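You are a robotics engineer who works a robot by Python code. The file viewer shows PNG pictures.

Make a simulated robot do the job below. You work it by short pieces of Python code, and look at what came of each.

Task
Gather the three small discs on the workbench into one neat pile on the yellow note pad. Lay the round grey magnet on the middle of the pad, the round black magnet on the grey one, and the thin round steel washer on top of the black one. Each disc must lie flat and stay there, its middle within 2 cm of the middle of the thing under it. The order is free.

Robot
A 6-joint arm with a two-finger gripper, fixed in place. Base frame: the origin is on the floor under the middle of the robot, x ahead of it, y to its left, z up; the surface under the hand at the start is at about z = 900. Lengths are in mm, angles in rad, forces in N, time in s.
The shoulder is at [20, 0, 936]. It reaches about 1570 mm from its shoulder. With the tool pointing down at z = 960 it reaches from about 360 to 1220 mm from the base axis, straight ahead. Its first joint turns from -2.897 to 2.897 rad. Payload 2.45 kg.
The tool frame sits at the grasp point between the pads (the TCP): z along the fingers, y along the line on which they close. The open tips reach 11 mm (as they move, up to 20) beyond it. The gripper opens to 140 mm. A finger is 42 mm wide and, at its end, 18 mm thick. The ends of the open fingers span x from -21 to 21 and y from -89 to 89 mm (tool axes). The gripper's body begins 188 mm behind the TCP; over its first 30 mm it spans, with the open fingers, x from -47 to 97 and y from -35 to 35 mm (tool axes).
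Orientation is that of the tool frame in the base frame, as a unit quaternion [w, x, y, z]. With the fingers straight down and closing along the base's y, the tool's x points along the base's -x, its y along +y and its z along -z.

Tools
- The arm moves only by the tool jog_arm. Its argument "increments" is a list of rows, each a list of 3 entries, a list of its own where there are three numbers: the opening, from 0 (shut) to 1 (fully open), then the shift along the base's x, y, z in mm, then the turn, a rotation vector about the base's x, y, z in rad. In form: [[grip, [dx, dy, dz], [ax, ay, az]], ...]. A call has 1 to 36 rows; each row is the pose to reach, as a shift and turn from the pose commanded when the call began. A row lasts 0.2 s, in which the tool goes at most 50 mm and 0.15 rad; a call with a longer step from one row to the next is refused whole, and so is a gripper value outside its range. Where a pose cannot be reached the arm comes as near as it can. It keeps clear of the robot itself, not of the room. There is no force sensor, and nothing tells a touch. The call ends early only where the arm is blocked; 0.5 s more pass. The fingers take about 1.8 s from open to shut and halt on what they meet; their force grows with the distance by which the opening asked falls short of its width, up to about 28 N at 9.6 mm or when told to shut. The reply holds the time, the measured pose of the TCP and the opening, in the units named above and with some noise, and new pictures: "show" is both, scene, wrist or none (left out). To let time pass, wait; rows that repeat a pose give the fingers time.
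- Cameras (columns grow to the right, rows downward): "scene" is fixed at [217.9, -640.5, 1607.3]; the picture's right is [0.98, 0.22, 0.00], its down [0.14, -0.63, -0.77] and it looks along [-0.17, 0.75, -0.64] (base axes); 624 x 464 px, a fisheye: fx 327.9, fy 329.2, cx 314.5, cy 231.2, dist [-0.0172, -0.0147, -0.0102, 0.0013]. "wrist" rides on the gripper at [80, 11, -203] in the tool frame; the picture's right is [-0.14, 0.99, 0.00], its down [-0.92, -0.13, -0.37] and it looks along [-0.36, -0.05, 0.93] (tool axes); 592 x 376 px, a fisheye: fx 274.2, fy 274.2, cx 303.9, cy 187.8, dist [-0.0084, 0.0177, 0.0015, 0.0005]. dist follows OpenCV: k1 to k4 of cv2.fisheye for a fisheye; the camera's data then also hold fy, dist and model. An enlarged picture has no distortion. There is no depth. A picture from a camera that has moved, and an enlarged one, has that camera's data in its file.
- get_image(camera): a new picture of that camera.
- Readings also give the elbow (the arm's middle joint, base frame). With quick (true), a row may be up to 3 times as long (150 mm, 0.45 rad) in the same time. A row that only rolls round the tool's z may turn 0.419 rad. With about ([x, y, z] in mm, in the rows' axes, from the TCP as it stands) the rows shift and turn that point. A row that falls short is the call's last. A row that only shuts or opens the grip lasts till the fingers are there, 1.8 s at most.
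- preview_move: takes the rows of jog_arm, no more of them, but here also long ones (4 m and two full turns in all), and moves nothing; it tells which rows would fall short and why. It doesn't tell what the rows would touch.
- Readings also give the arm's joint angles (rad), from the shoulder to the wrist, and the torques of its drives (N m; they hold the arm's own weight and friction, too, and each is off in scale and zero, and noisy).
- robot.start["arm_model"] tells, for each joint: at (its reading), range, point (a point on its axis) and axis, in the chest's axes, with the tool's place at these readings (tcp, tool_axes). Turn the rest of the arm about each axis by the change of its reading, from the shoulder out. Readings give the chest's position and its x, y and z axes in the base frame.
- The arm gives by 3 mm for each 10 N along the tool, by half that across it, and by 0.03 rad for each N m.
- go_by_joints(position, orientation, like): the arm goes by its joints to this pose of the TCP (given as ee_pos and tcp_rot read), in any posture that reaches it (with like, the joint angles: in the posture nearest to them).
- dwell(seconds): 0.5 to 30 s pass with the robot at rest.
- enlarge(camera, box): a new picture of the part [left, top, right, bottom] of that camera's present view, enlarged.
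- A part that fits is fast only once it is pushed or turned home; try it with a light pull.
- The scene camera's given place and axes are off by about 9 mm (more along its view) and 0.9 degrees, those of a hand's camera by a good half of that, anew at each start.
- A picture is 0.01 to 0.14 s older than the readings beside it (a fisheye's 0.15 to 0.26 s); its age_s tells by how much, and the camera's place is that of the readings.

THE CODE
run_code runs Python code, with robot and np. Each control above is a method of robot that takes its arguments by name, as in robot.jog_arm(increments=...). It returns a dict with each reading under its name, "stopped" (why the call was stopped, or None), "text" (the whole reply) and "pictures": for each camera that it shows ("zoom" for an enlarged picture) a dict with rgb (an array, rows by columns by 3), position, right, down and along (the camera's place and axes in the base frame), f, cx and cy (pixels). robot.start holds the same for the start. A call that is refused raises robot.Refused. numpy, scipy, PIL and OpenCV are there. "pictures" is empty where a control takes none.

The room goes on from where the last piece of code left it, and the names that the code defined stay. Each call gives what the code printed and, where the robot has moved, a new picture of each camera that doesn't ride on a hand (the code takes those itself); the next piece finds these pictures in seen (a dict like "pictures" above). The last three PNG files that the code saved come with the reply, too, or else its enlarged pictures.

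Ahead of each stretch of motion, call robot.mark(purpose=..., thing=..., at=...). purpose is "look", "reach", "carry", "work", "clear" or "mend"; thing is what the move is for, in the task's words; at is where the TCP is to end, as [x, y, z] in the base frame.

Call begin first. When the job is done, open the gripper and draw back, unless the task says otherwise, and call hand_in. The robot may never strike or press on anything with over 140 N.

Request:
begin()

```text
The code runs in /workdir/runs/start0.
t: 0.0
ee_pos: [836.8, 60.1, 1193.2]
tcp_rot: [0.0, 0.0, 1.0, 0.0]
finger_gap: 140.0
joint angles: [-0.075, 0.328, 0.0, 1.457, 0.0, 1.356, 0.075]
joint torques: [7.49, -64.84, 0.42, -29.41, 0.45, -0.96, -0.04]
elbow: [288.7, 18.0, 1582.8]
chest position: [-0.4, 0.4, 936.0]
chest axes: [[1.0, 0.0, -0.0001], [0.0, 1.0, 0.0], [0.0001, 0.0, 1.0]]
at 0 s; pictures: scene
```

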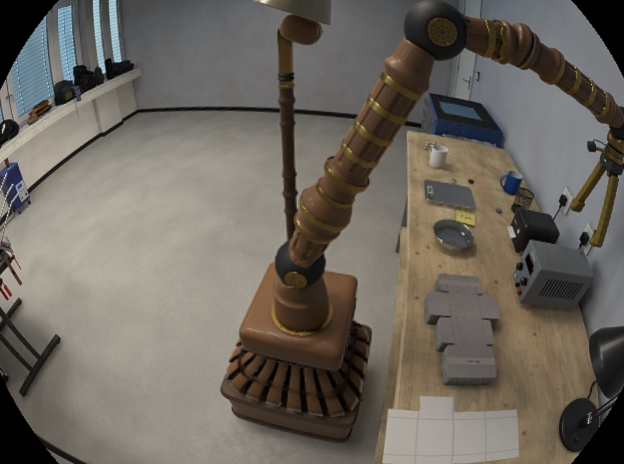

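```python
print(robot.start.keys())
print(robot.start['arm_model'])
from PIL import Image
r=robot.get_image(camera='wrist')
Image.fromarray(r['pictures']['wrist']['rgb']).save('w.png')
print({k:v for k,v in r['pictures']['wrist'].items() if k!='rgb'})
z=robot.enlarge(camera='scene',box=[410,130,550,260])
print({k:v for k,v in z['pictures']['zoom'].items() if k!='rgb'})
Image.fromarray(z['pictures']['zoom']['rgb']).save('z.png')
print({k:v for k,v in robot.start['pictures']['scene'].items() if k!='rgb'})
```

```text
dict_keys(['stopped', 'text', 't', 'ee_pos', 'tcp_rot', 'finger_gap', 'joint angles', 'joint torques', 'elbow', 'chest position', 'chest axes', 'pictures', 'arm_model'])
{'at': [-0.07435, 0.32777, 0.0, 1.45718, 0.0, 1.35647, 0.07435], 'range': [[-2.86234, 2.86234], [-1.46608, 2.05949], [0.0, 0.0], [0.03491, 2.56563], [-2.86234, 2.86234], [-2.00713, 2.00713], [-3.00197, 3.00197]], 'point': [[19.9, 0.0, -216.9], [19.9, 0.0, 0.3], [87.3, 5.0, 199.1], [290.0, 20.1, 647.5], [471.7, 33.6, 657.1], [836.2, 60.8, 577.7], [836.2, 60.8, 507.7]], 'axis': [[0.0001, 0.0, -1.0], [-0.0743, 0.9972, 0.0], [0.0, 0.0, 0.0], [-0.0743, 0.9972, 0.0], [0.9745, 0.0726, -0.2125], [-0.0743, 0.9972, 0.0], [0.0001, 0.0, -1.0]], 'slides': [False, False, False, False, False, False, False], 'tcp': [836.2, 60.8, 257.7], 'tool_axes': [[-1.0, 0.0, -0.0001], [0.0, 1.0, 0.0], [0.0001, 0.0, -1.0]]}
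{'position': array([ 756.1,   72. , 1398. ]), 'right': array([1.385e-01, 9.904e-01, 3.000e-04]), 'down': array([ 0.9208, -0.1289,  0.3682]), 'along': array([ 0.3647, -0.0506, -0.9297]), 'f': 274.2, 'cx': 303.9, 'cy': 187.8, 'fy': 274.2, 'dist': array([-0.0084,  0.0177,  0.0015,  0.0005]), 'model': 'fisheye', 'age_s': 0.184}
{'position': array([ 217.9, -640.5, 1607.3]), 'right': array([0.9758, 0.2188, 0.    ]), 'down': array([ 0.1402, -0.6254, -0.7676]), 'along': array([-0.1679,  0.749 , -0.6409]), 'f': 976.7, 'cx': -294.3, 'cy': 455.2, 'age_s': 0.227}
{'position': array([ 217.9, -640.5, 1607.3]), 'right': array([0.9758, 0.2188, 0.    ]), 'down': array([ 0.1402, -0.6254, -0.7676]), 'along': array([-0.1679,  0.749 , -0.6409]), 'f': 327.9, 'cx': 314.5, 'cy': 231.2, 'fy': 329.2, 'dist': array([-0.0172, -0.0147, -0.0102,  0.0013]), 'model': 'fisheye', 'age_s': 0.227}
at 0 s; pictures: w.png, z.png
```

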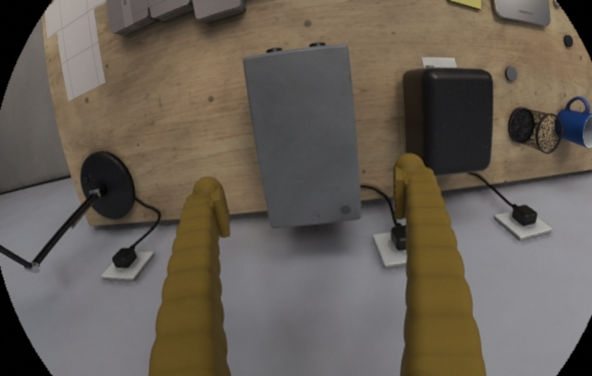

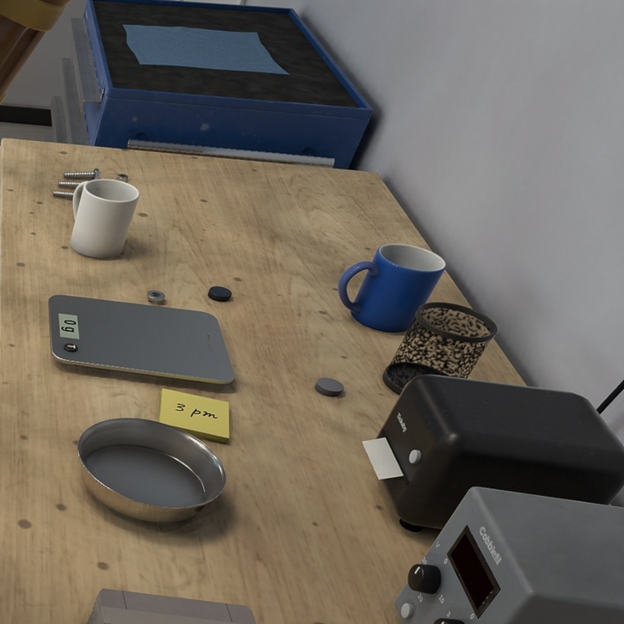

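```python
import cv2
def save(p,n,s=1):
    im=Image.fromarray(p['rgb'])
    if s!=1: im=im.resize((int(im.width*s),int(im.height*s)),Image.LANCZOS)
    im.save(n)
zs={}
for n,b in dict(a=[435,165,485,200],b=[445,195,515,235],c=[415,135,465,175]).items():
    zs[n]=robot.enlarge(camera='scene',box=b)['pictures']['zoom']
    save(zs[n],n+'.png')
    print({k:v for k,v in zs[n].items() if k!='rgb'}, zs[n]['rgb'].shape)
z0=z['pictures']['zoom']; w0=r['pictures']['wrist']
```

```text
{'position': array([ 217.9, -640.5, 1607.3]), 'right': array([0.9758, 0.2188, 0.    ]), 'down': array([ 0.1402, -0.6254, -0.7676]), 'along': array([-0.1679,  0.749 , -0.6409]), 'f': 2327.8, 'cx': -821.8, 'cy': 692.5, 'age_s': 0.227} (624, 624, 3)
{'position': array([ 217.9, -640.5, 1607.3]), 'right': array([0.9758, 0.2188, 0.    ]), 'down': array([ 0.1402, -0.6254, -0.7676]), 'along': array([-0.1679,  0.749 , -0.6409]), 'f': 2138.9, 'cx': -902.2, 'cy': 434.6, 'age_s': 0.227} (624, 624, 3)
{'position': array([ 217.9, -640.5, 1607.3]), 'right': array([0.9758, 0.2188, 0.    ]), 'down': array([ 0.1402, -0.6254, -0.7676]), 'along': array([-0.1679,  0.749 , -0.6409]), 'f': 2327.8, 'cx': -660.1, 'cy': 901.0, 'age_s': 0.227} (624, 624, 3)
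at 0 s; pictures: a.png, b.png, c.png
```

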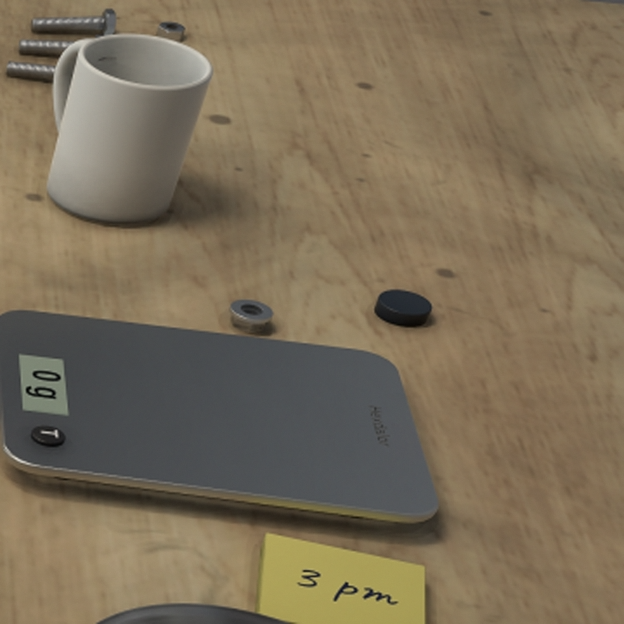

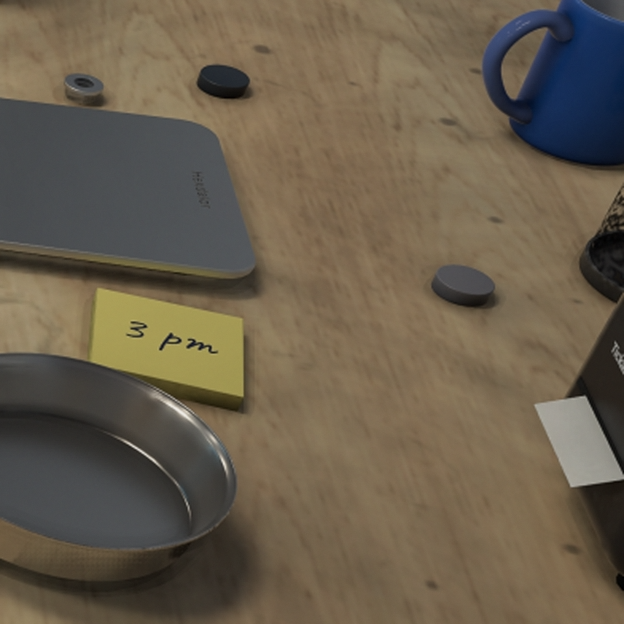

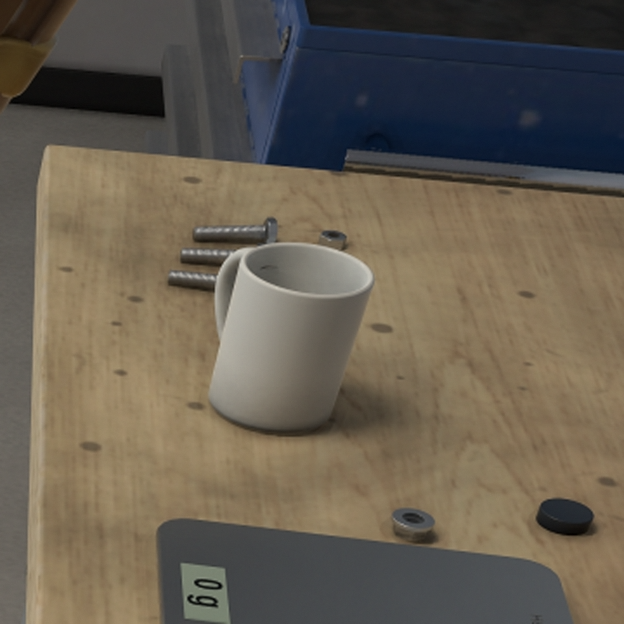

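```python
def ray(p,u,v):
    x=(u-p['cx'])/p['f']; y=(v-p['cy'])/p.get('fy',p['f'])
    if p.get('model')=='fisheye':
        td=np.hypot(x,y); k=p['dist']; t=td
        for _ in range(20):
            t=t-(t*(1+k[0]*t**2+k[1]*t**4+k[2]*t**6+k[3]*t**8)-td)/(1+3*k[0]*t**2+5*k[1]*t**4+7*k[2]*t**6+9*k[3]*t**8)
        s=np.tan(t)/td if td>1e-9 else 1
        x*=s;y*=s
    d=x*np.array(p['right'])+y*np.array(p['down'])+np.array(p['along'])
    return np.array(p['position'],float),d/np.linalg.norm(d)
def onz(p,u,v,z):
    o,d=ray(p,u,v); return o+d*(z-o[2])/d[2]
def proj(p,X):
    q=np.array(X,float)-p['position']; x=q@p['right'];y=q@p['down'];z=q@p['along']
    if p.get('model')=='fisheye':
        r=np.hypot(x,y);t=np.arctan2(r,z);k=p['dist']
        td=t*(1+k[0]*t**2+k[1]*t**4+k[2]*t**6+k[3]*t**8)
        return np.array([p['cx']+p['f']*td*x/r,p['cy']+p['fy']*td*y/r])
    return np.array([p['cx']+p['f']*x/z,p['cy']+p['f']*y/z])
def tri(rs):
    A=np.zeros((3,3));b=np.zeros(3)
    for o,d in rs:
        M=np.eye(3)-np.outer(d,d);A+=M;b+=M@o
    X=np.linalg.solve(A,b)
    return X,[np.linalg.norm(np.cross(X-o,d)) for o,d in rs]
np.set_printoptions(precision=1,suppress=True)
print('grey',onz(zs['b'],463,280,908), onz(zs['b'],433,280,908),onz(zs['b'],494,281,908))
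print('black',onz(zs['a'],403,302,908),onz(zs['a'],375,301,908),onz(zs['a'],432,304,908))
print('washer',onz(zs['a'],251,311,906),onz(zs['a'],230,309,906),onz(zs['a'],273,313,906))
for u,v in [(97,289),(243,318),(243,397),(90,363)]: print('pad',onz(zs['b'],u,v,910))
print(tri([ray(zs['b'],463,280),ray(w0,511,73)]))
print(tri([ray(zs['a'],403,302),ray(w0,568,41)]))
zw=robot.enlarge(camera='wrist',box=[440,0,592,120])['pictures']['zoom']; save(zw,'zw.png')
print({k:v for k,v in zw.items() if k!='rgb'})
```

```text
grey [749.2 475.  908. ] [732.9 471.4 908. ] [765.9 477.8 908. ]
black [657.6 682.7 908. ] [641.8 680.3 908. ] [673.8 684.  908. ]
washer [570.3 656.1 906. ] [558.6 655.8 906. ] [582.6 656.5 906. ]
pad [547.7 418.3 910. ]
pad [621.7 407.4 910. ]
pad [609.2 334.4 910. ]
pad [535.3 347.2 910. ]
(array([757. , 512.7, 895.8]), [np.float64(12.005732476131223), np.float64(12.005732476131167)])
(array([663.9, 720.5, 900.5]), [np.float64(11.856254068094145), np.float64(11.856254068094183)])
{'position': array([ 756.1,   72. , 1398. ]), 'right': array([0.1, 1. , 0. ]), 'down': array([ 0.9, -0.1,  0.4]), 'along': array([ 0.4, -0.1, -0.9]), 'f': 316.9, 'cx': -87.8, 'cy': 679.5, 'age_s': 0.184}
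at 0 s; pictures: zw.png
```

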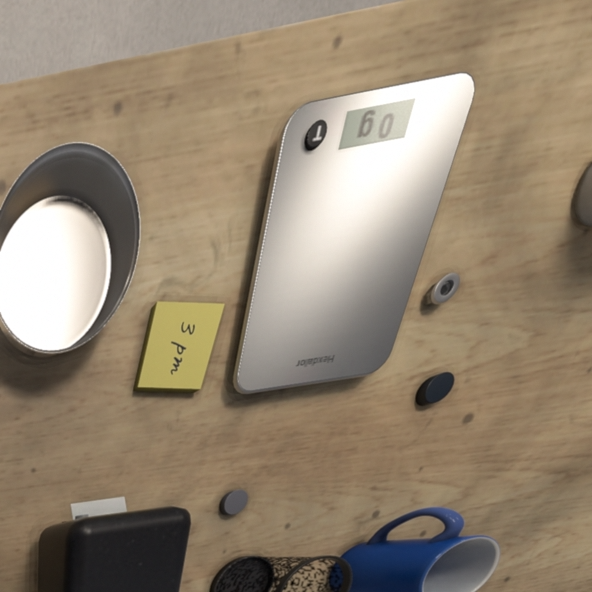

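```python
np.set_printoptions(precision=3,suppress=True)
print('grey',onz(zw,235,502,908))
print('black',onz(zw,437,387,908))
print('washer',onz(zw,447,287,906))
for u,v in [(157,302),(224,303),(200,389),(138,387)]: print('pad',onz(zw,u,v,910))
for u,v in [(234,388),(375,372),(474,78),(296,104)]: print('scale',onz(zw,u,v,915))
for n,b in dict(a=[490,50,540,100],b=[535,0,592,60],c=[440,0,510,40]).items():
    zs['w'+n]=robot.enlarge(camera='wrist',box=b)['pictures']['zoom']
    save(zs['w'+n],n+'.png')
# label printer, cup, mug
for nm,(a,b) in dict(printer_topcorner=((412,378),(186,510)),mugrim=((410,258),(470,567))).items():
    print(nm,tri([ray(z0,*a),ray(zw,*b)]))
```

```text
grey [751.796 516.612 908.   ]
black [657.316 731.685 908.   ]
washer [563.583 704.371 906.   ]
pad [533.091 381.626 910.   ]
pad [544.382 456.517 910.   ]
pad [619.898 444.471 910.   ]
pad [607.502 369.591 910.   ]
scale [625.967 480.955 915.   ]
scale [633.515 642.967 915.   ]
scale [418.627 650.471 915.   ]
scale [411.603 490.006 915.   ]
printer_topcorner (array([ 759.982,  363.238, 1008.219]), [np.float64(11.090269500105913), np.float64(11.09026950010598)])
mugrim (array([865.157, 698.878, 995.884]), [np.float64(18.045325649245818), np.float64(18.045325649245935)])
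at 0 s; pictures: a.png, b.png, c.png
```

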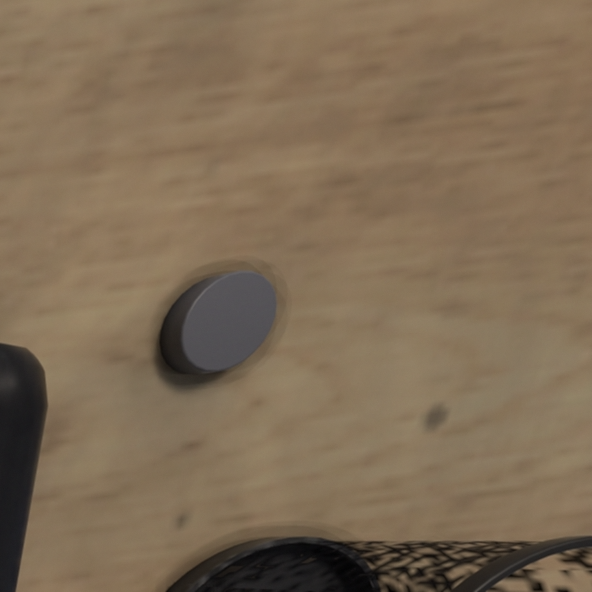

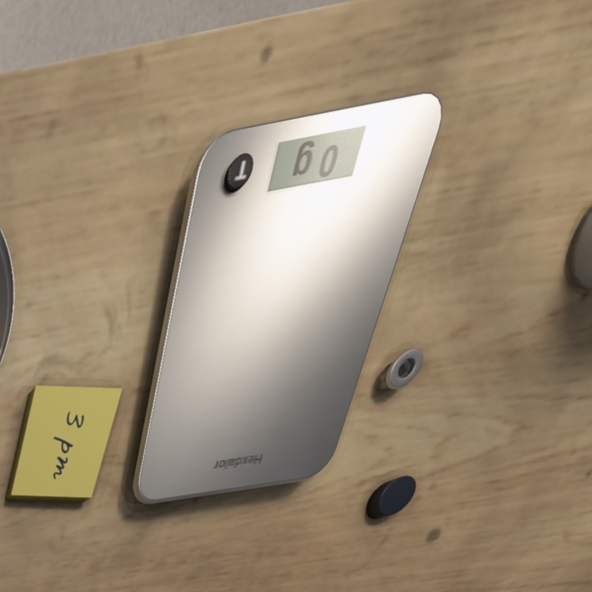

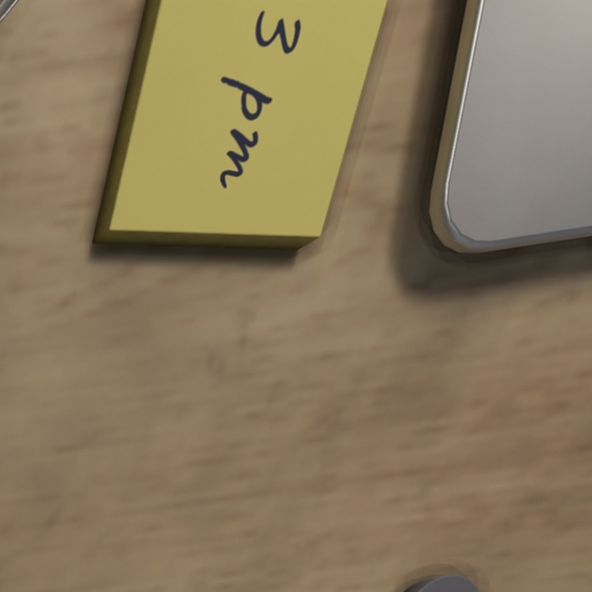

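```python
g=robot.enlarge(camera='scene',box=[545,130,624,255])['pictures']['zoom']; save(g,'a.png')
g2=robot.enlarge(camera='wrist',box=[170,110,470,300])['pictures']['zoom']; save(g2,'b.png',1.5)
print({k:v for k,v in g.items() if k!='rgb'});print({k:v for k,v in g2.items() if k!='rgb'})
for i in range(6):
    r=robot.get_image(camera='wrist'); p=r['pictures']['wrist']
    print(r.get('ee_pos'),r.get('tcp_rot'),p['position'],p['along'],r.get('joint angles'),r.get('joint torques'))
print(r['text'])
```

```text
{'position': array([ 217.9, -640.5, 1607.3]), 'right': array([0.976, 0.219, 0.   ]), 'down': array([ 0.14 , -0.625, -0.768]), 'along': array([-0.168,  0.749, -0.641]), 'f': 821.1, 'cx': -711.9, 'cy': 482.3, 'age_s': 0.227}
{'position': array([ 756.1,   72. , 1398. ]), 'right': array([0.139, 0.99 , 0.   ]), 'down': array([ 0.921, -0.129,  0.368]), 'along': array([ 0.365, -0.051, -0.93 ]), 'f': 452.0, 'cx': 256.3, 'cy': 258.3, 'age_s': 0.184}
None None [ 756.1   72.  1398. ] [ 0.365 -0.051 -0.93 ] None None
None None [ 756.1   72.  1398. ] [ 0.365 -0.051 -0.93 ] None None
None None [ 756.1   72.  1398. ] [ 0.365 -0.051 -0.93 ] None None
None None [ 756.1   72.  1398. ] [ 0.365 -0.051 -0.93 ] None None
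None None [ 756.1   72.  1398. ] [ 0.365 -0.051 -0.93 ] None None
None None [ 756.1   72.  1398. ] [ 0.365 -0.051 -0.93 ] None None
taken
at 0 s; pictures: a.png, b.png
```

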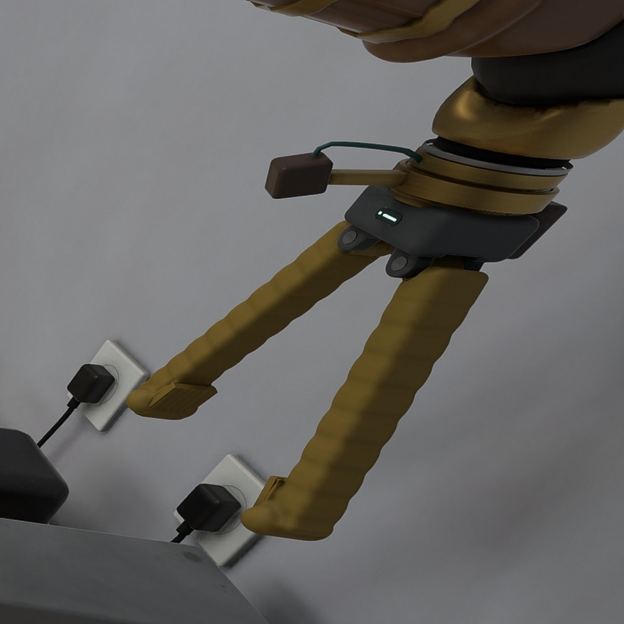

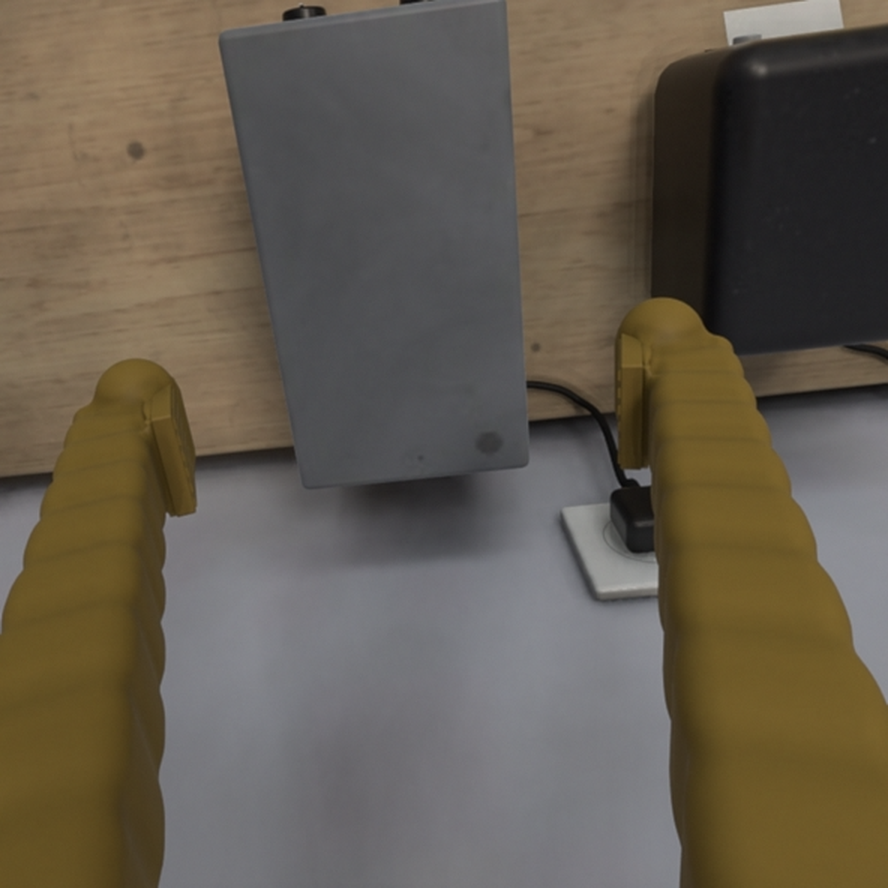

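```python
g3=robot.enlarge(camera='scene',box=[565,190,615,255])['pictures']['zoom']; save(g3,'a.png',1.5)
g4=robot.enlarge(camera='wrist',box=[180,170,250,245])['pictures']['zoom']; save(g4,'b.png')
g5=robot.enlarge(camera='wrist',box=[380,145,450,225])['pictures']['zoom']; save(g5,'c.png')
for q in (g3,g4,g5): print({k:v for k,v in q.items() if k in('f','cx','cy')})
```

```text
{'f': 1464.1, 'cx': -1442.5, 'cy': 372.0}
{'f': 1987.3, 'cx': 984.7, 'cy': 138.8}
{'f': 1816.7, 'cx': -504.1, 'cy': 316.5}
at 0 s; pictures: a.png, b.png, c.png
```

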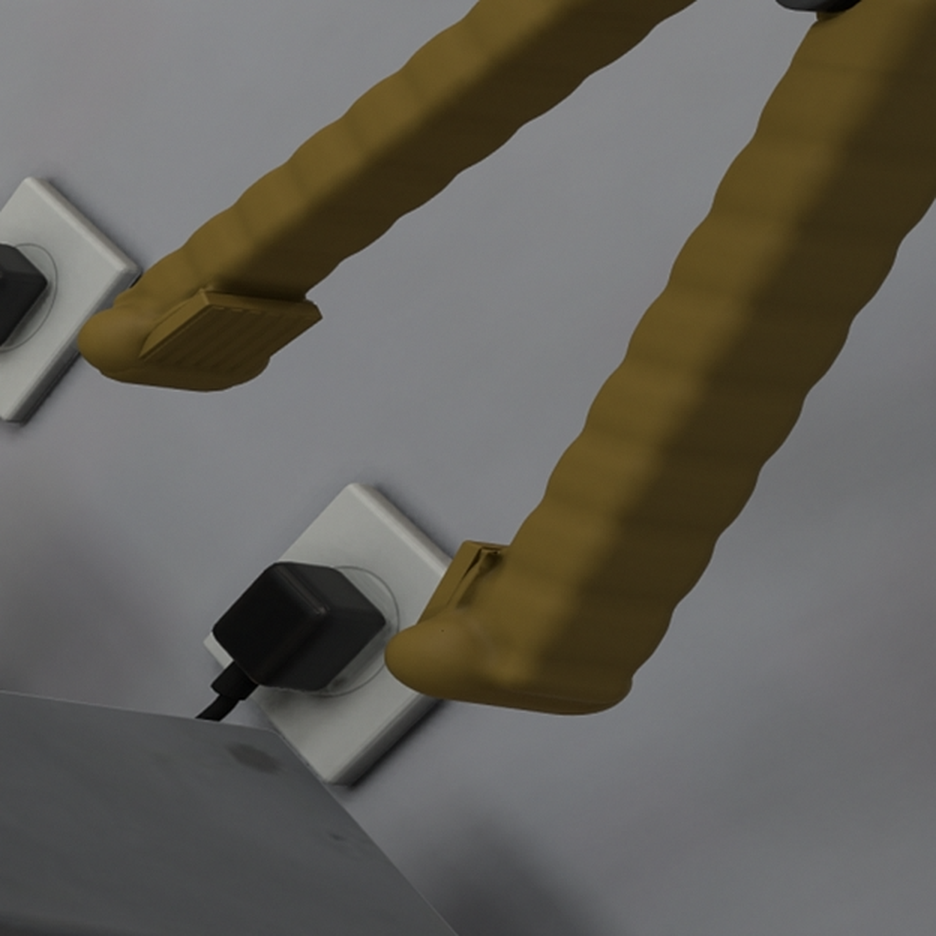

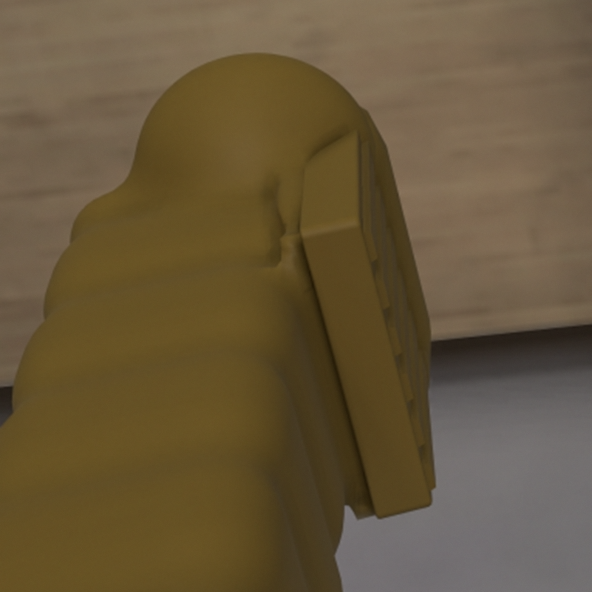

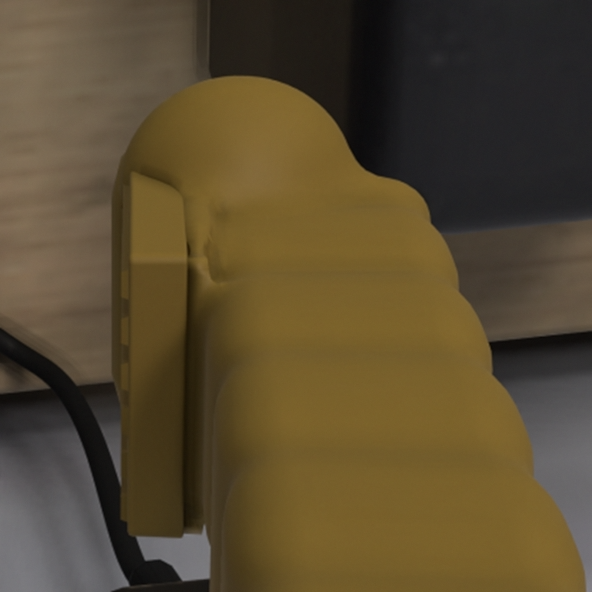

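```python
from scipy.spatial.transform import Rotation as Rot
from scipy.interpolate import PchipInterpolator
print('pan',[onz(zw,u,v,940) for u,v in [(140,232),(78,142),(45,356),(120,300)]])
print('cup',[onz(zw,u,v,903) for u,v in [(243,556),(212,585)]])
S=dict(p=np.array([836.3,60.7,1193.6]),yaw=0.0,g=1.0)
log=[]
def plan(wps,yaw=None,g=None,vmax=42,nmin=3,gspan=(0,1),yspan=(0,1),rad=40):
    P=[S['p']]+[np.array(w,float) for w in wps]
    pts=[P[0]]
    for i in range(1,len(P)-1):
        a,b,c=P[i-1],P[i],P[i+1]
        r1=min(rad,np.linalg.norm(b-a)*(0.5 if i>1 else 0.8)); r2=min(rad,np.linalg.norm(c-b)*(0.5 if i<len(P)-2 else 0.8))
        s=b+(a-b)/np.linalg.norm(a-b)*r1; e=b+(c-b)/np.linalg.norm(c-b)*r2
        for t in np.linspace(0,1,15): pts.append((1-t)**2*s+2*t*(1-t)*b+t*t*e)
    pts.append(P[-1]); pts=np.array(pts)
    L=np.r_[0,np.cumsum(np.linalg.norm(np.diff(pts,axis=0),axis=1))]
    dy=0 if yaw is None else yaw-S['yaw']; g1=S['g'] if g is None else g
    for n in range(nmin,37):
        t=np.arange(0,n+1)/n
        v=np.minimum(1,np.minimum(np.arange(n)+0.6,n-np.arange(n)-0.4)/min(3.5,n/2)); s=np.r_[0,np.cumsum(v)]/v.sum()
        ys=np.clip((s-yspan[0])/(yspan[1]-yspan[0]),0,1)
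        if np.diff(s).max()*L[-1]<=vmax and np.abs(np.diff(ys)*dy).max()<=0.13: break
    gs=np.clip((t-gspan[0])/(gspan[1]-gspan[0]),0,1)
    rows=[]
    for k in range(1,n+1):
        q=np.array([np.interp(s[k]*L[-1],L,pts[:,j]) for j in range(3)])
        rows.append([float(S['g']+(g1-S['g'])*gs[k]),[float(x) for x in q-S['p']],[0,0,float(dy*ys[k])]])
    return rows
def run(rows,show='wrist'):
    r=robot.jog_arm(increments=rows,show=show)
    S['p']=S['p']+np.array(rows[-1][1]);S['yaw']+=rows[-1][2][2];S['g']=rows[-1][0]
    log.append((dict(S),r))
    print('cmd',S['p'],round(S['yaw'],3),'| ee',r['ee_pos'],r['tcp_rot'],'gap',r['finger_gap'],'stopped',r['stopped'],'t',r['t'])
    print('  q',r['joint angles'],'tau',r['joint torques'])
    return r
rows=plan([[770,400,1150],[748,505,1040]],yaw=0.55,g=0.42,rad=100)
print(len(rows)); print(robot.preview_move(increments=rows)['text'])
robot.mark(purpose='reach',thing='round grey magnet',at=[748,505,1040])
r1=run(rows)
p1=robot.get_image(camera='wrist')['pictures']['wrist']; save(p1,'a.png',1.8)
```

```text
pan [array([491.929, 338.491, 940.   ]), array([424.659, 274.232, 940.   ]), array([574.633, 246.024, 940.   ]), array([539.814, 323.718, 940.   ])]
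cup [array([825.503, 548.82 , 903.   ]), array([861.435, 512.5  , 903.   ])]
16
every row is in reach
cmd [ 748.  505. 1040.] 0.55 | ee [749.4, 504.9, 1039.5] [-0.001, -0.273, 0.962, -0.001] gap 58.9 stopped None t 3.6
  q [-0.606, 0.478, 0.0, 1.504, 0.0, 1.164, 0.054] tau [8.23, -79.74, 0.63, -27.87, 0.4, -0.92, -0.13]
at 4 s; pictures: scene, a.png
```

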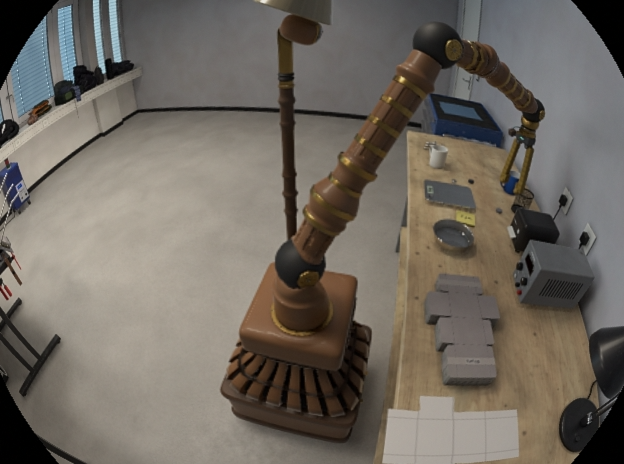

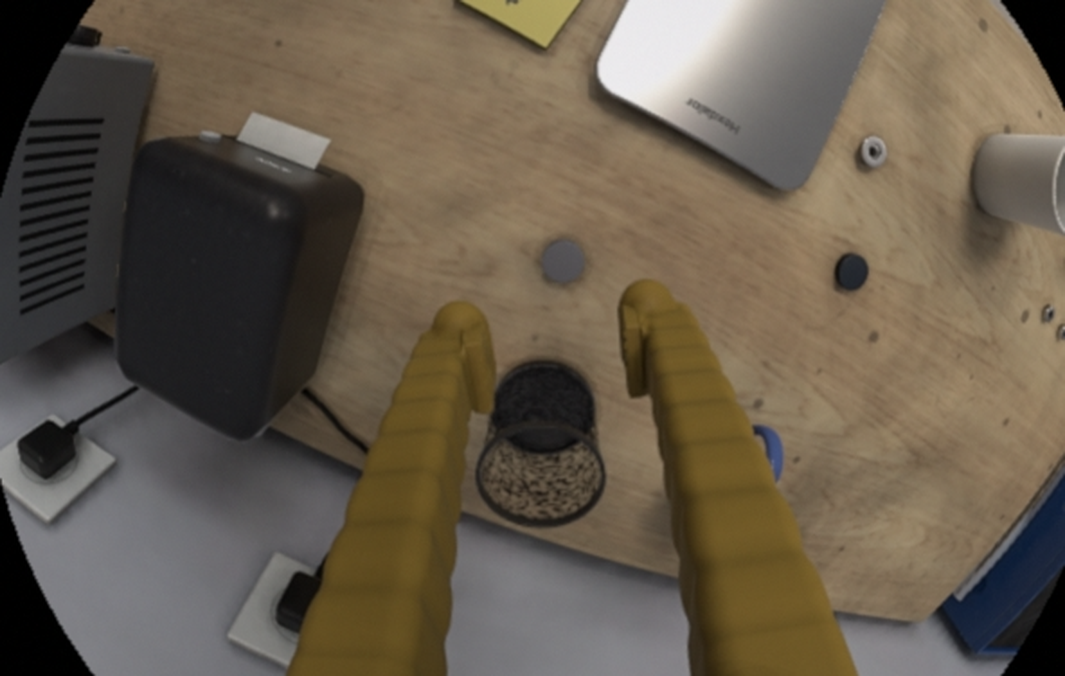

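```python
def zoom(box,cam='wrist'):
    return robot.enlarge(camera=cam,box=[int(round(x)) for x in box])['pictures']['zoom']
def zat(p,X,half,cam='wrist'):
    u,v=proj(p,X); H,W=p['rgb'].shape[:2]
    return zoom([max(0,u-half),max(0,v-half),min(W,u+half),min(H,v+half)],cam)
v1={}
v1['grey']=zoom([273,105,353,185]); v1['bw']=zoom([430,65,530,175]); v1['pad']=zoom([240,0,350,60]); v1['fing']=zoom([220,120,400,260])
save(v1['grey'],'a.png');save(v1['bw'],'b.png');save(v1['pad'],'c.png')
for k,q in v1.items(): print(k,{k:v for k,v in q.items() if k!='rgb'})
print(onz(p1,563/1.8,261/1.8,908),onz(p1,852/1.8,272/1.8,908),onz(p1,874/1.8,151/1.8,906))
```

```text
grey {'position': array([ 675. ,  473.5, 1243.1]), 'right': array([-0.401,  0.916,  0.002]), 'down': array([0.853, 0.372, 0.365]), 'along': array([ 0.334,  0.147, -0.931]), 'f': 1941.7, 'cx': 227.9, 'cy': 611.7, 'age_s': 0.186}
bw {'position': array([ 675. ,  473.5, 1243.1]), 'right': array([-0.401,  0.916,  0.002]), 'down': array([0.853, 0.372, 0.365]), 'along': array([ 0.334,  0.147, -0.931]), 'f': 862.6, 'cx': -428.1, 'cy': 594.5, 'age_s': 0.186}
pad {'position': array([ 675. ,  473.5, 1243.1]), 'right': array([-0.401,  0.916,  0.002]), 'down': array([0.853, 0.372, 0.365]), 'along': array([ 0.334,  0.147, -0.931]), 'f': 1215.1, 'cx': 345.4, 'cy': 1109.6, 'age_s': 0.186}
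fing {'position': array([ 675. ,  473.5, 1243.1]), 'right': array([-0.401,  0.916,  0.002]), 'down': array([0.853, 0.372, 0.365]), 'along': array([ 0.334,  0.147, -0.931]), 'f': 846.6, 'cx': 274.1, 'cy': 288.1, 'age_s': 0.186}
[738.104 513.776 908.   ] [645.897 726.949 908.   ] [551.89  696.751 906.   ]
at 4 s; pictures: a.png, b.png, c.png
```

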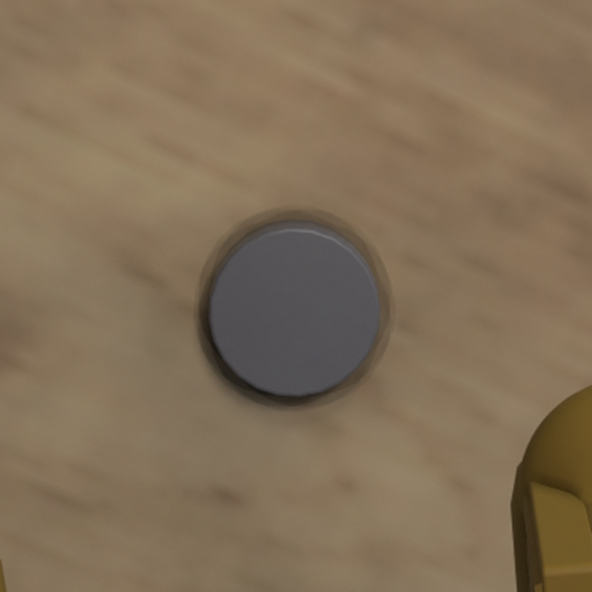

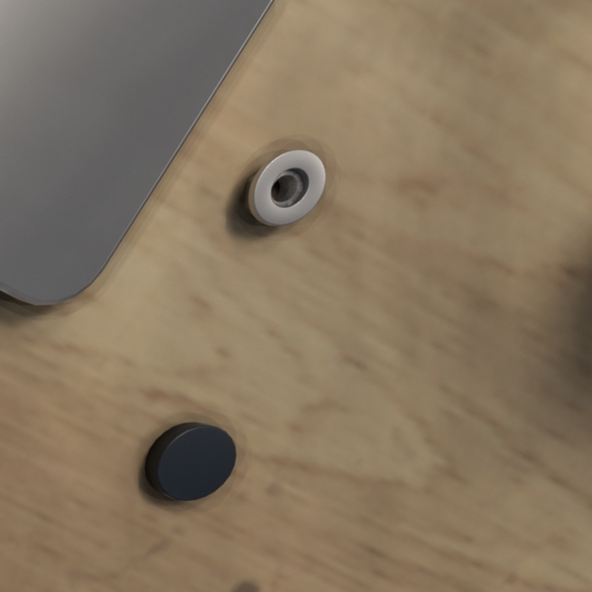

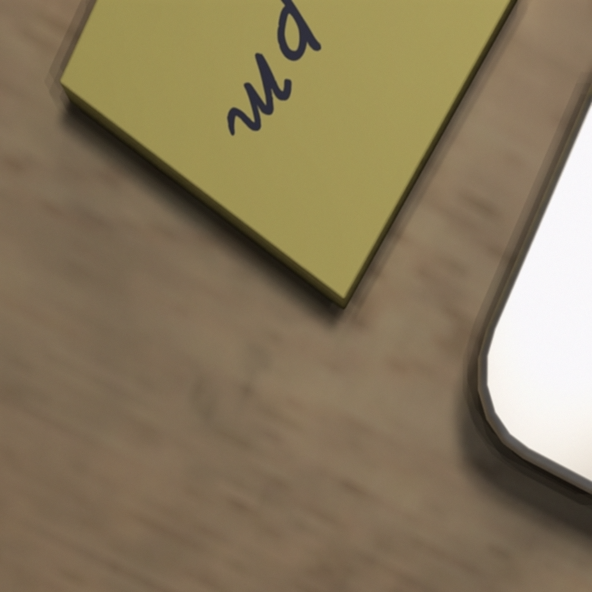

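```python
v1['w']=zoom([470,69,500,99]); save(v1['w'],'a.png',1.5)
sw=zoom([445,172,467,192],'scene'); save(sw,'b.png',1.5)
save(v1['fing'],'c.png',1.5)
for q in (v1['w'],sw): print({k:v for k,v in q.items() if k in('f','cx','cy')})
```

```text
{'f': 2208.4, 'cx': -1542.5, 'cy': 1352.7}
{'f': 2327.8, 'cx': -776.5, 'cy': 689.3}
at 4 s; pictures: a.png, b.png, c.png
```

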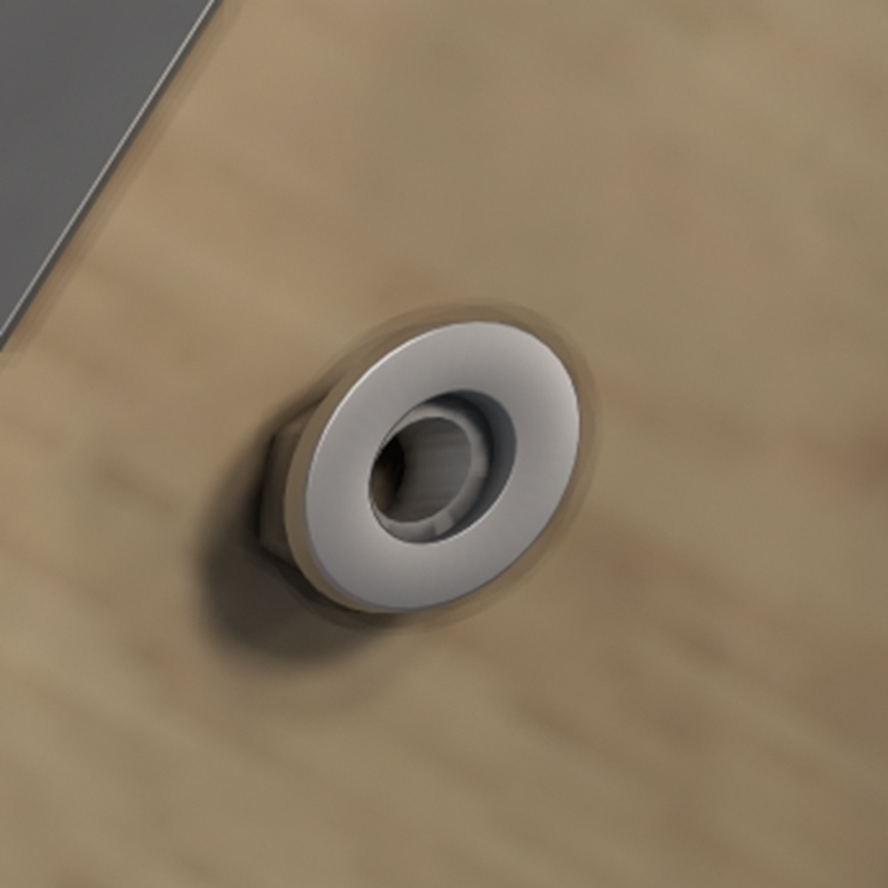

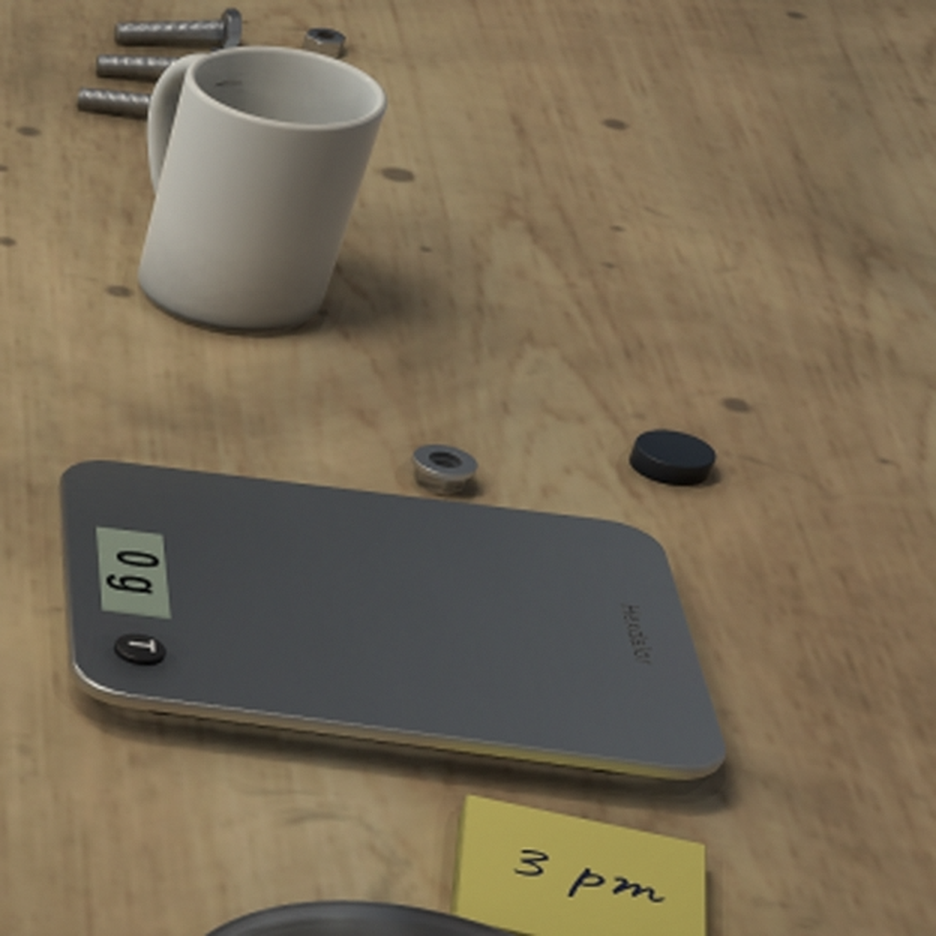

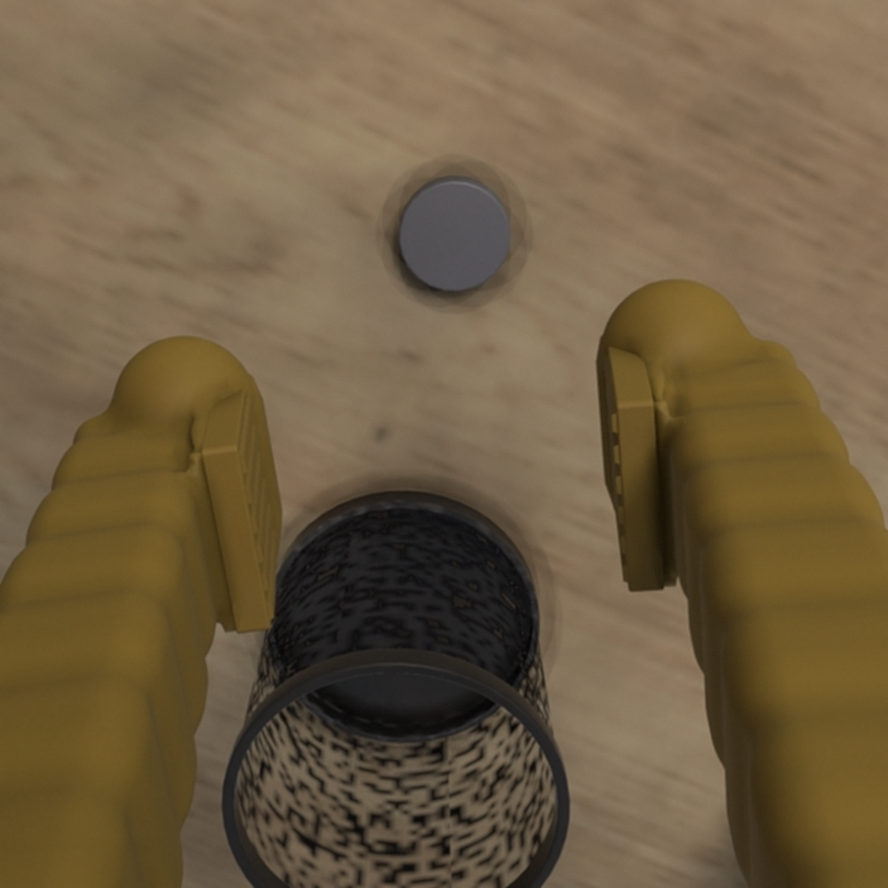

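```python
def projv(p,X):
    q=X-p['position']; x=q@p['right'];y=q@p['down'];z=q@p['along']
    if p.get('model')=='fisheye':
        r=np.hypot(x,y)+1e-9;t=np.arctan2(r,z);k=p['dist']
        td=t*(1+k[0]*t**2+k[1]*t**4+k[2]*t**6+k[3]*t**8)
        return np.stack([p['cx']+p['f']*td*x/r,p['cy']+p['fy']*td*y/r],-1)
    z=np.where(z>1,z,np.nan)
    return np.stack([p['cx']+p['f']*x/z,p['cy']+p['f']*y/z],-1)
X0,X1,Y0,Y1,RES=380,900,100,900,0.8
def ortho(p,z=900,box=None,res=None):
    x0,x1,y0,y1=box or (X0,X1,Y0,Y1); res=res or RES
    xs=np.arange(x0,x1,res);ys=np.arange(y0,y1,res)
    G=np.stack(list(np.meshgrid(xs,ys,indexing='ij'))+[np.full((len(xs),len(ys)),float(z))],-1)
    uv=np.nan_to_num(projv(p,G),nan=-1e4).astype(np.float32)
    return cv2.remap(p['rgb'],uv[...,0],uv[...,1],cv2.INTER_LINEAR)
def tiles():
    return [zoom(b) for b in ([90,0,230,130],[200,0,340,130],[310,0,450,130],[410,0,550,130],[190,90,330,220],[300,90,440,220],[410,100,550,230],[400,200,540,330])]
v1['tiles']=tiles()
def mosaic(ps,z=900,box=None,res=None):
    out=None
    for p in ps:
        o=ortho(p,z,box,res); m=cv2.erode((o.sum(2)>0).astype(np.uint8),np.ones((5,5)))>0
        if out is None: out=np.zeros_like(o)
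        out[m]=o[m]
    return out
V0=[w0,zw,g2,zs['wb'],zs['wa'],zs['wc']]
V1=[p1]+v1['tiles']
m0=mosaic(V0);m1=mosaic(V1); ms=mosaic([robot.start['pictures']['scene'],z0,zs['a'],zs['b']])
Image.fromarray(m0).save('a.png');Image.fromarray(m1).save('b.png');Image.fromarray(ms).save('c.png')
```

```text
at 4 s; pictures: a.png, b.png, c.png
```

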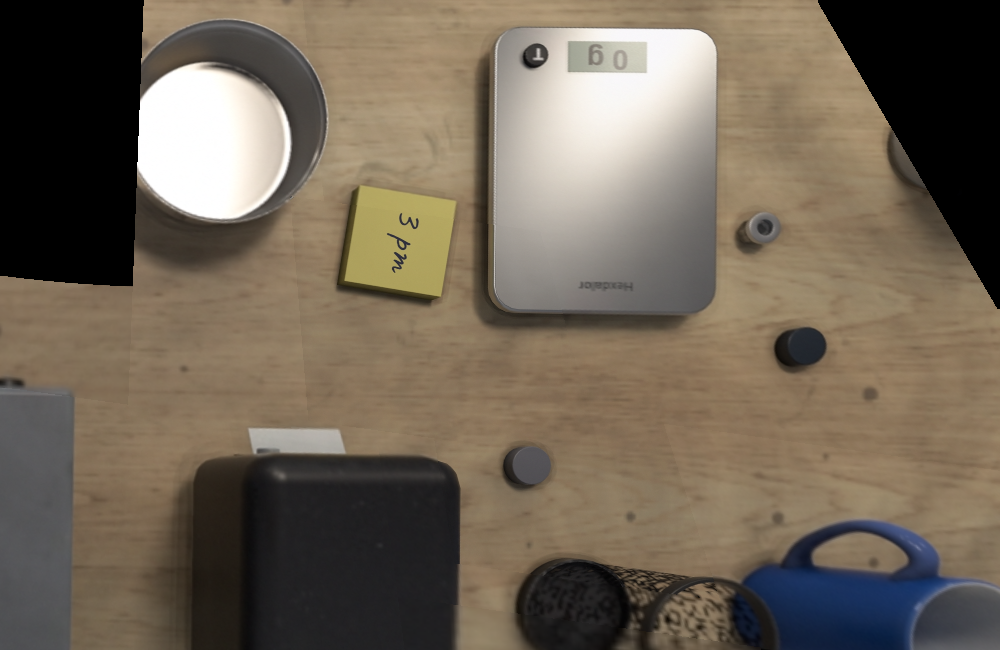

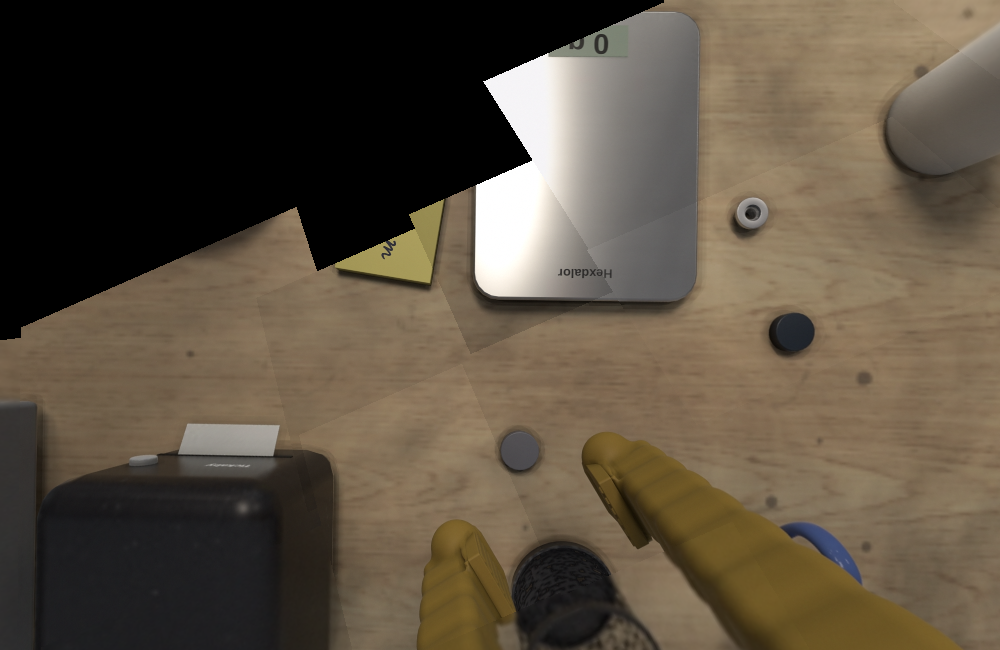

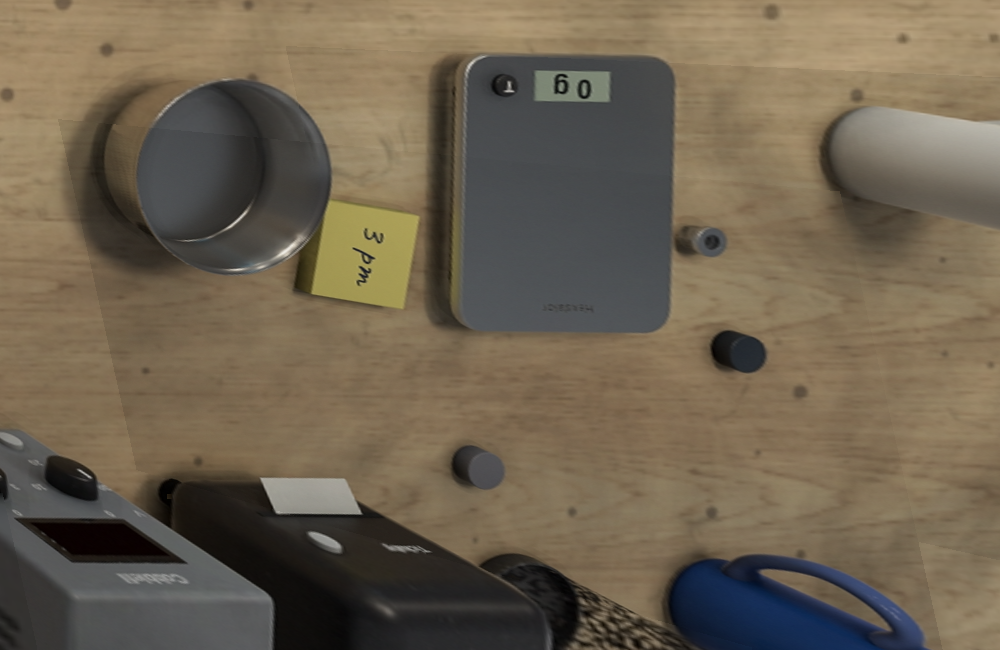

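```python
from scipy.optimize import least_squares
def woodmask(m):
    f=cv2.GaussianBlur(m.astype(np.float32),(0,0),1.5)+1e-3
    rg=f[...,0]/f[...,1]; bg=f[...,2]/f[...,1]
    ok=(rg>1.07)&(rg<1.33)&(bg>0.62)&(bg<0.86)&(f[...,1]>55)
    ok=cv2.morphologyEx(ok.astype(np.uint8),cv2.MORPH_CLOSE,np.ones((13,13)))
    return ok
def hp(m):
    g=np.log(m.astype(np.float32).mean(2)+5)
    return cv2.GaussianBlur(g,(0,0),1.3)-cv2.GaussianBlur(g,(0,0),7)
def match(ma,mb,h=26,srch=30,step=26,off=(0,0),thr=0.6):
    A,B=hp(ma),hp(mb); ka,kb=woodmask(ma),woodmask(mb); out=[]
    for i in range(h,A.shape[0]-h,step):
        for j in range(h,A.shape[1]-h,step):
            if ka[i-h:i+h,j-h:j+h].mean()<0.999: continue
            i0,j0=max(0,i+off[0]-h-srch),max(0,j+off[1]-h-srch)
            sub=B[i0:i+off[0]+h+srch,j0:j+off[1]+h+srch]
            if sub.shape[0]<2*h+3 or sub.shape[1]<2*h+3: continue
            c=cv2.matchTemplate(sub,A[i-h:i+h,j-h:j+h],cv2.TM_CCOEFF_NORMED)
            a,b=np.unravel_index(c.argmax(),c.shape)
            if c[a,b]<thr or a in(0,c.shape[0]-1) or b in (0,c.shape[1]-1): continue
            ii,jj=i0+a+h,j0+b+h
            if kb[ii-h:ii+h,jj-h:jj+h].mean()<0.999: continue
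            da=0.5*(c[a-1,b]-c[a+1,b])/(c[a-1,b]-2*c[a,b]+c[a+1,b]); db=0.5*(c[a,b-1]-c[a,b+1])/(c[a,b-1]-2*c[a,b]+c[a,b+1])
            out.append([i,j,ii+da,jj+db,c[a,b]])
    return np.array(out)
def Rc(p): return np.stack([p['right'],p['down'],p['along']],1)
def todirs(p,ij,z=900):
    X=np.c_[X0+ij[:,0]*RES,Y0+ij[:,1]*RES,np.full(len(ij),z)]
    d=np.linalg.solve(Rc(p),(X-p['position']).T).T
    return d/np.linalg.norm(d,axis=1)[:,None]
sc=robot.start['pictures']['scene']
views={'s':sc,'0':w0,'1':p1}
M01=match(m0,m1); M1s=match(m1,ms,off=(10,-40),srch=35); M0s=match(m0,ms,off=(0,-45),srch=35)
print(len(M01),len(M1s),len(M0s))
pairs=[('0','1',todirs(w0,M01[:,:2]),todirs(p1,M01[:,2:4])),('1','s',todirs(p1,M1s[:,:2]),todirs(sc,M1s[:,2:4])),('0','s',todirs(w0,M0s[:,:2]),todirs(sc,M0s[:,2:4]))]
def campose(x,name,names):
    p=views[name];R=Rc(p);o=np.array(p['position'],float)
    if name=='s':
        return o+R@x[7:10],R@Rot.from_rotvec(x[10:13]).as_matrix()
    k=13+6*names.index(name)
    R2=Rot.from_rotvec(x[k+3:k+6]).as_matrix()@R
    return o+x[k:k+3]+R2@x[1:4],R2@Rot.from_rotvec(x[4:7]).as_matrix()
def hit(o,R,d,z):
    D=d@R.T; return o+D*((z-o[2])/D[:,2])[:,None]
extra=[]
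def resid(x,names):
    z=900+x[0]; out=[]
    for a,b,da,db in pairs:
        e=(hit(*campose(x,a,names),da,z)-hit(*campose(x,b,names),db,z))[:,:2].ravel()
        s=1.0 if 's' in (a,b) else 0.6
        e=e/s; out.append(np.sign(e)*np.sqrt(np.log1p(e**2)))
    sig=np.r_[5,[3]*3,[0.006]*3,5,5,8,[0.01]*3,np.tile([0.7]*3+[0.002]*3,len(names))]
    out.append(x/sig)
    for f in extra: out.append(f(x,names))
    return np.concatenate(out)
def solve(x0=None):
    names=[n for n in views if n!='s']
    x=np.zeros(13+6*len(names))
    if x0 is not None: x[:len(x0)]=x0
    sig=np.r_[5,[3]*3,[0.006]*3,5,5,8,[0.01]*3,np.tile([0.7]*3+[0.002]*3,len(names))]
    s=least_squares(resid,x,args=(names,),x_scale=sig)
    C=np.linalg.inv(s.jac.T@s.jac); sd=np.sqrt(np.diag(C))
    print('table',900+s.x[0],'+-',sd[0]);print('he t',s.x[1:4],sd[1:4],'r(deg)',np.degrees(s.x[4:7]),np.degrees(sd[4:7]))
    print('scene',s.x[7:10],np.degrees(s.x[10:13]));print(np.c_[s.x[13:].reshape(-1,6)[:,:3],1000*s.x[13:].reshape(-1,6)[:,3:]])
    for a,b,da,db in pairs:
        e=(hit(*campose(s.x,a,names),da,900+s.x[0])-hit(*campose(s.x,b,names),db,900+s.x[0]))[:,:2]
        print(a,b,len(e),np.median(np.linalg.norm(e,axis=1)))
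    return s.x,names
xs,names=solve()
def cor(p,name):
    o,R=campose(xs,name,names); q=dict(p); q.update(position=o,right=R[:,0],down=R[:,1],along=R[:,2]); return q
print('grey',tri([ray(cor(zs['wa'],'0'),229,322),ray(cor(v1['grey'],'1'),295,312),ray(cor(zs['b'],'s'),464,280)]))
```

```text
184 214 225
table 897.915384179795 +- 2.6152658985703634
he t [-3.027  0.384 -0.255] [2.301 2.549 2.311] r(deg) [ 0.525 -0.349 -1.027] [0.099 0.101 0.175]
scene [-8.45   0.479 -5.963] [ 0.384 -0.506 -0.748]
[[-0.353  0.234 -0.734  0.923 -0.678  1.741]
 [ 0.505 -0.157  0.753 -2.794  0.483 -0.128]]
0 1 184 0.21955146792284896
1 s 214 0.2452433718714479
0 s 225 0.31302869484559703
grey (array([739.449, 507.448, 905.803]), [np.float64(0.4400800093856967), np.float64(0.25388734622416503), np.float64(0.23989553559821666)])
at 4 s; pictures: none, as the robot has not moved
```

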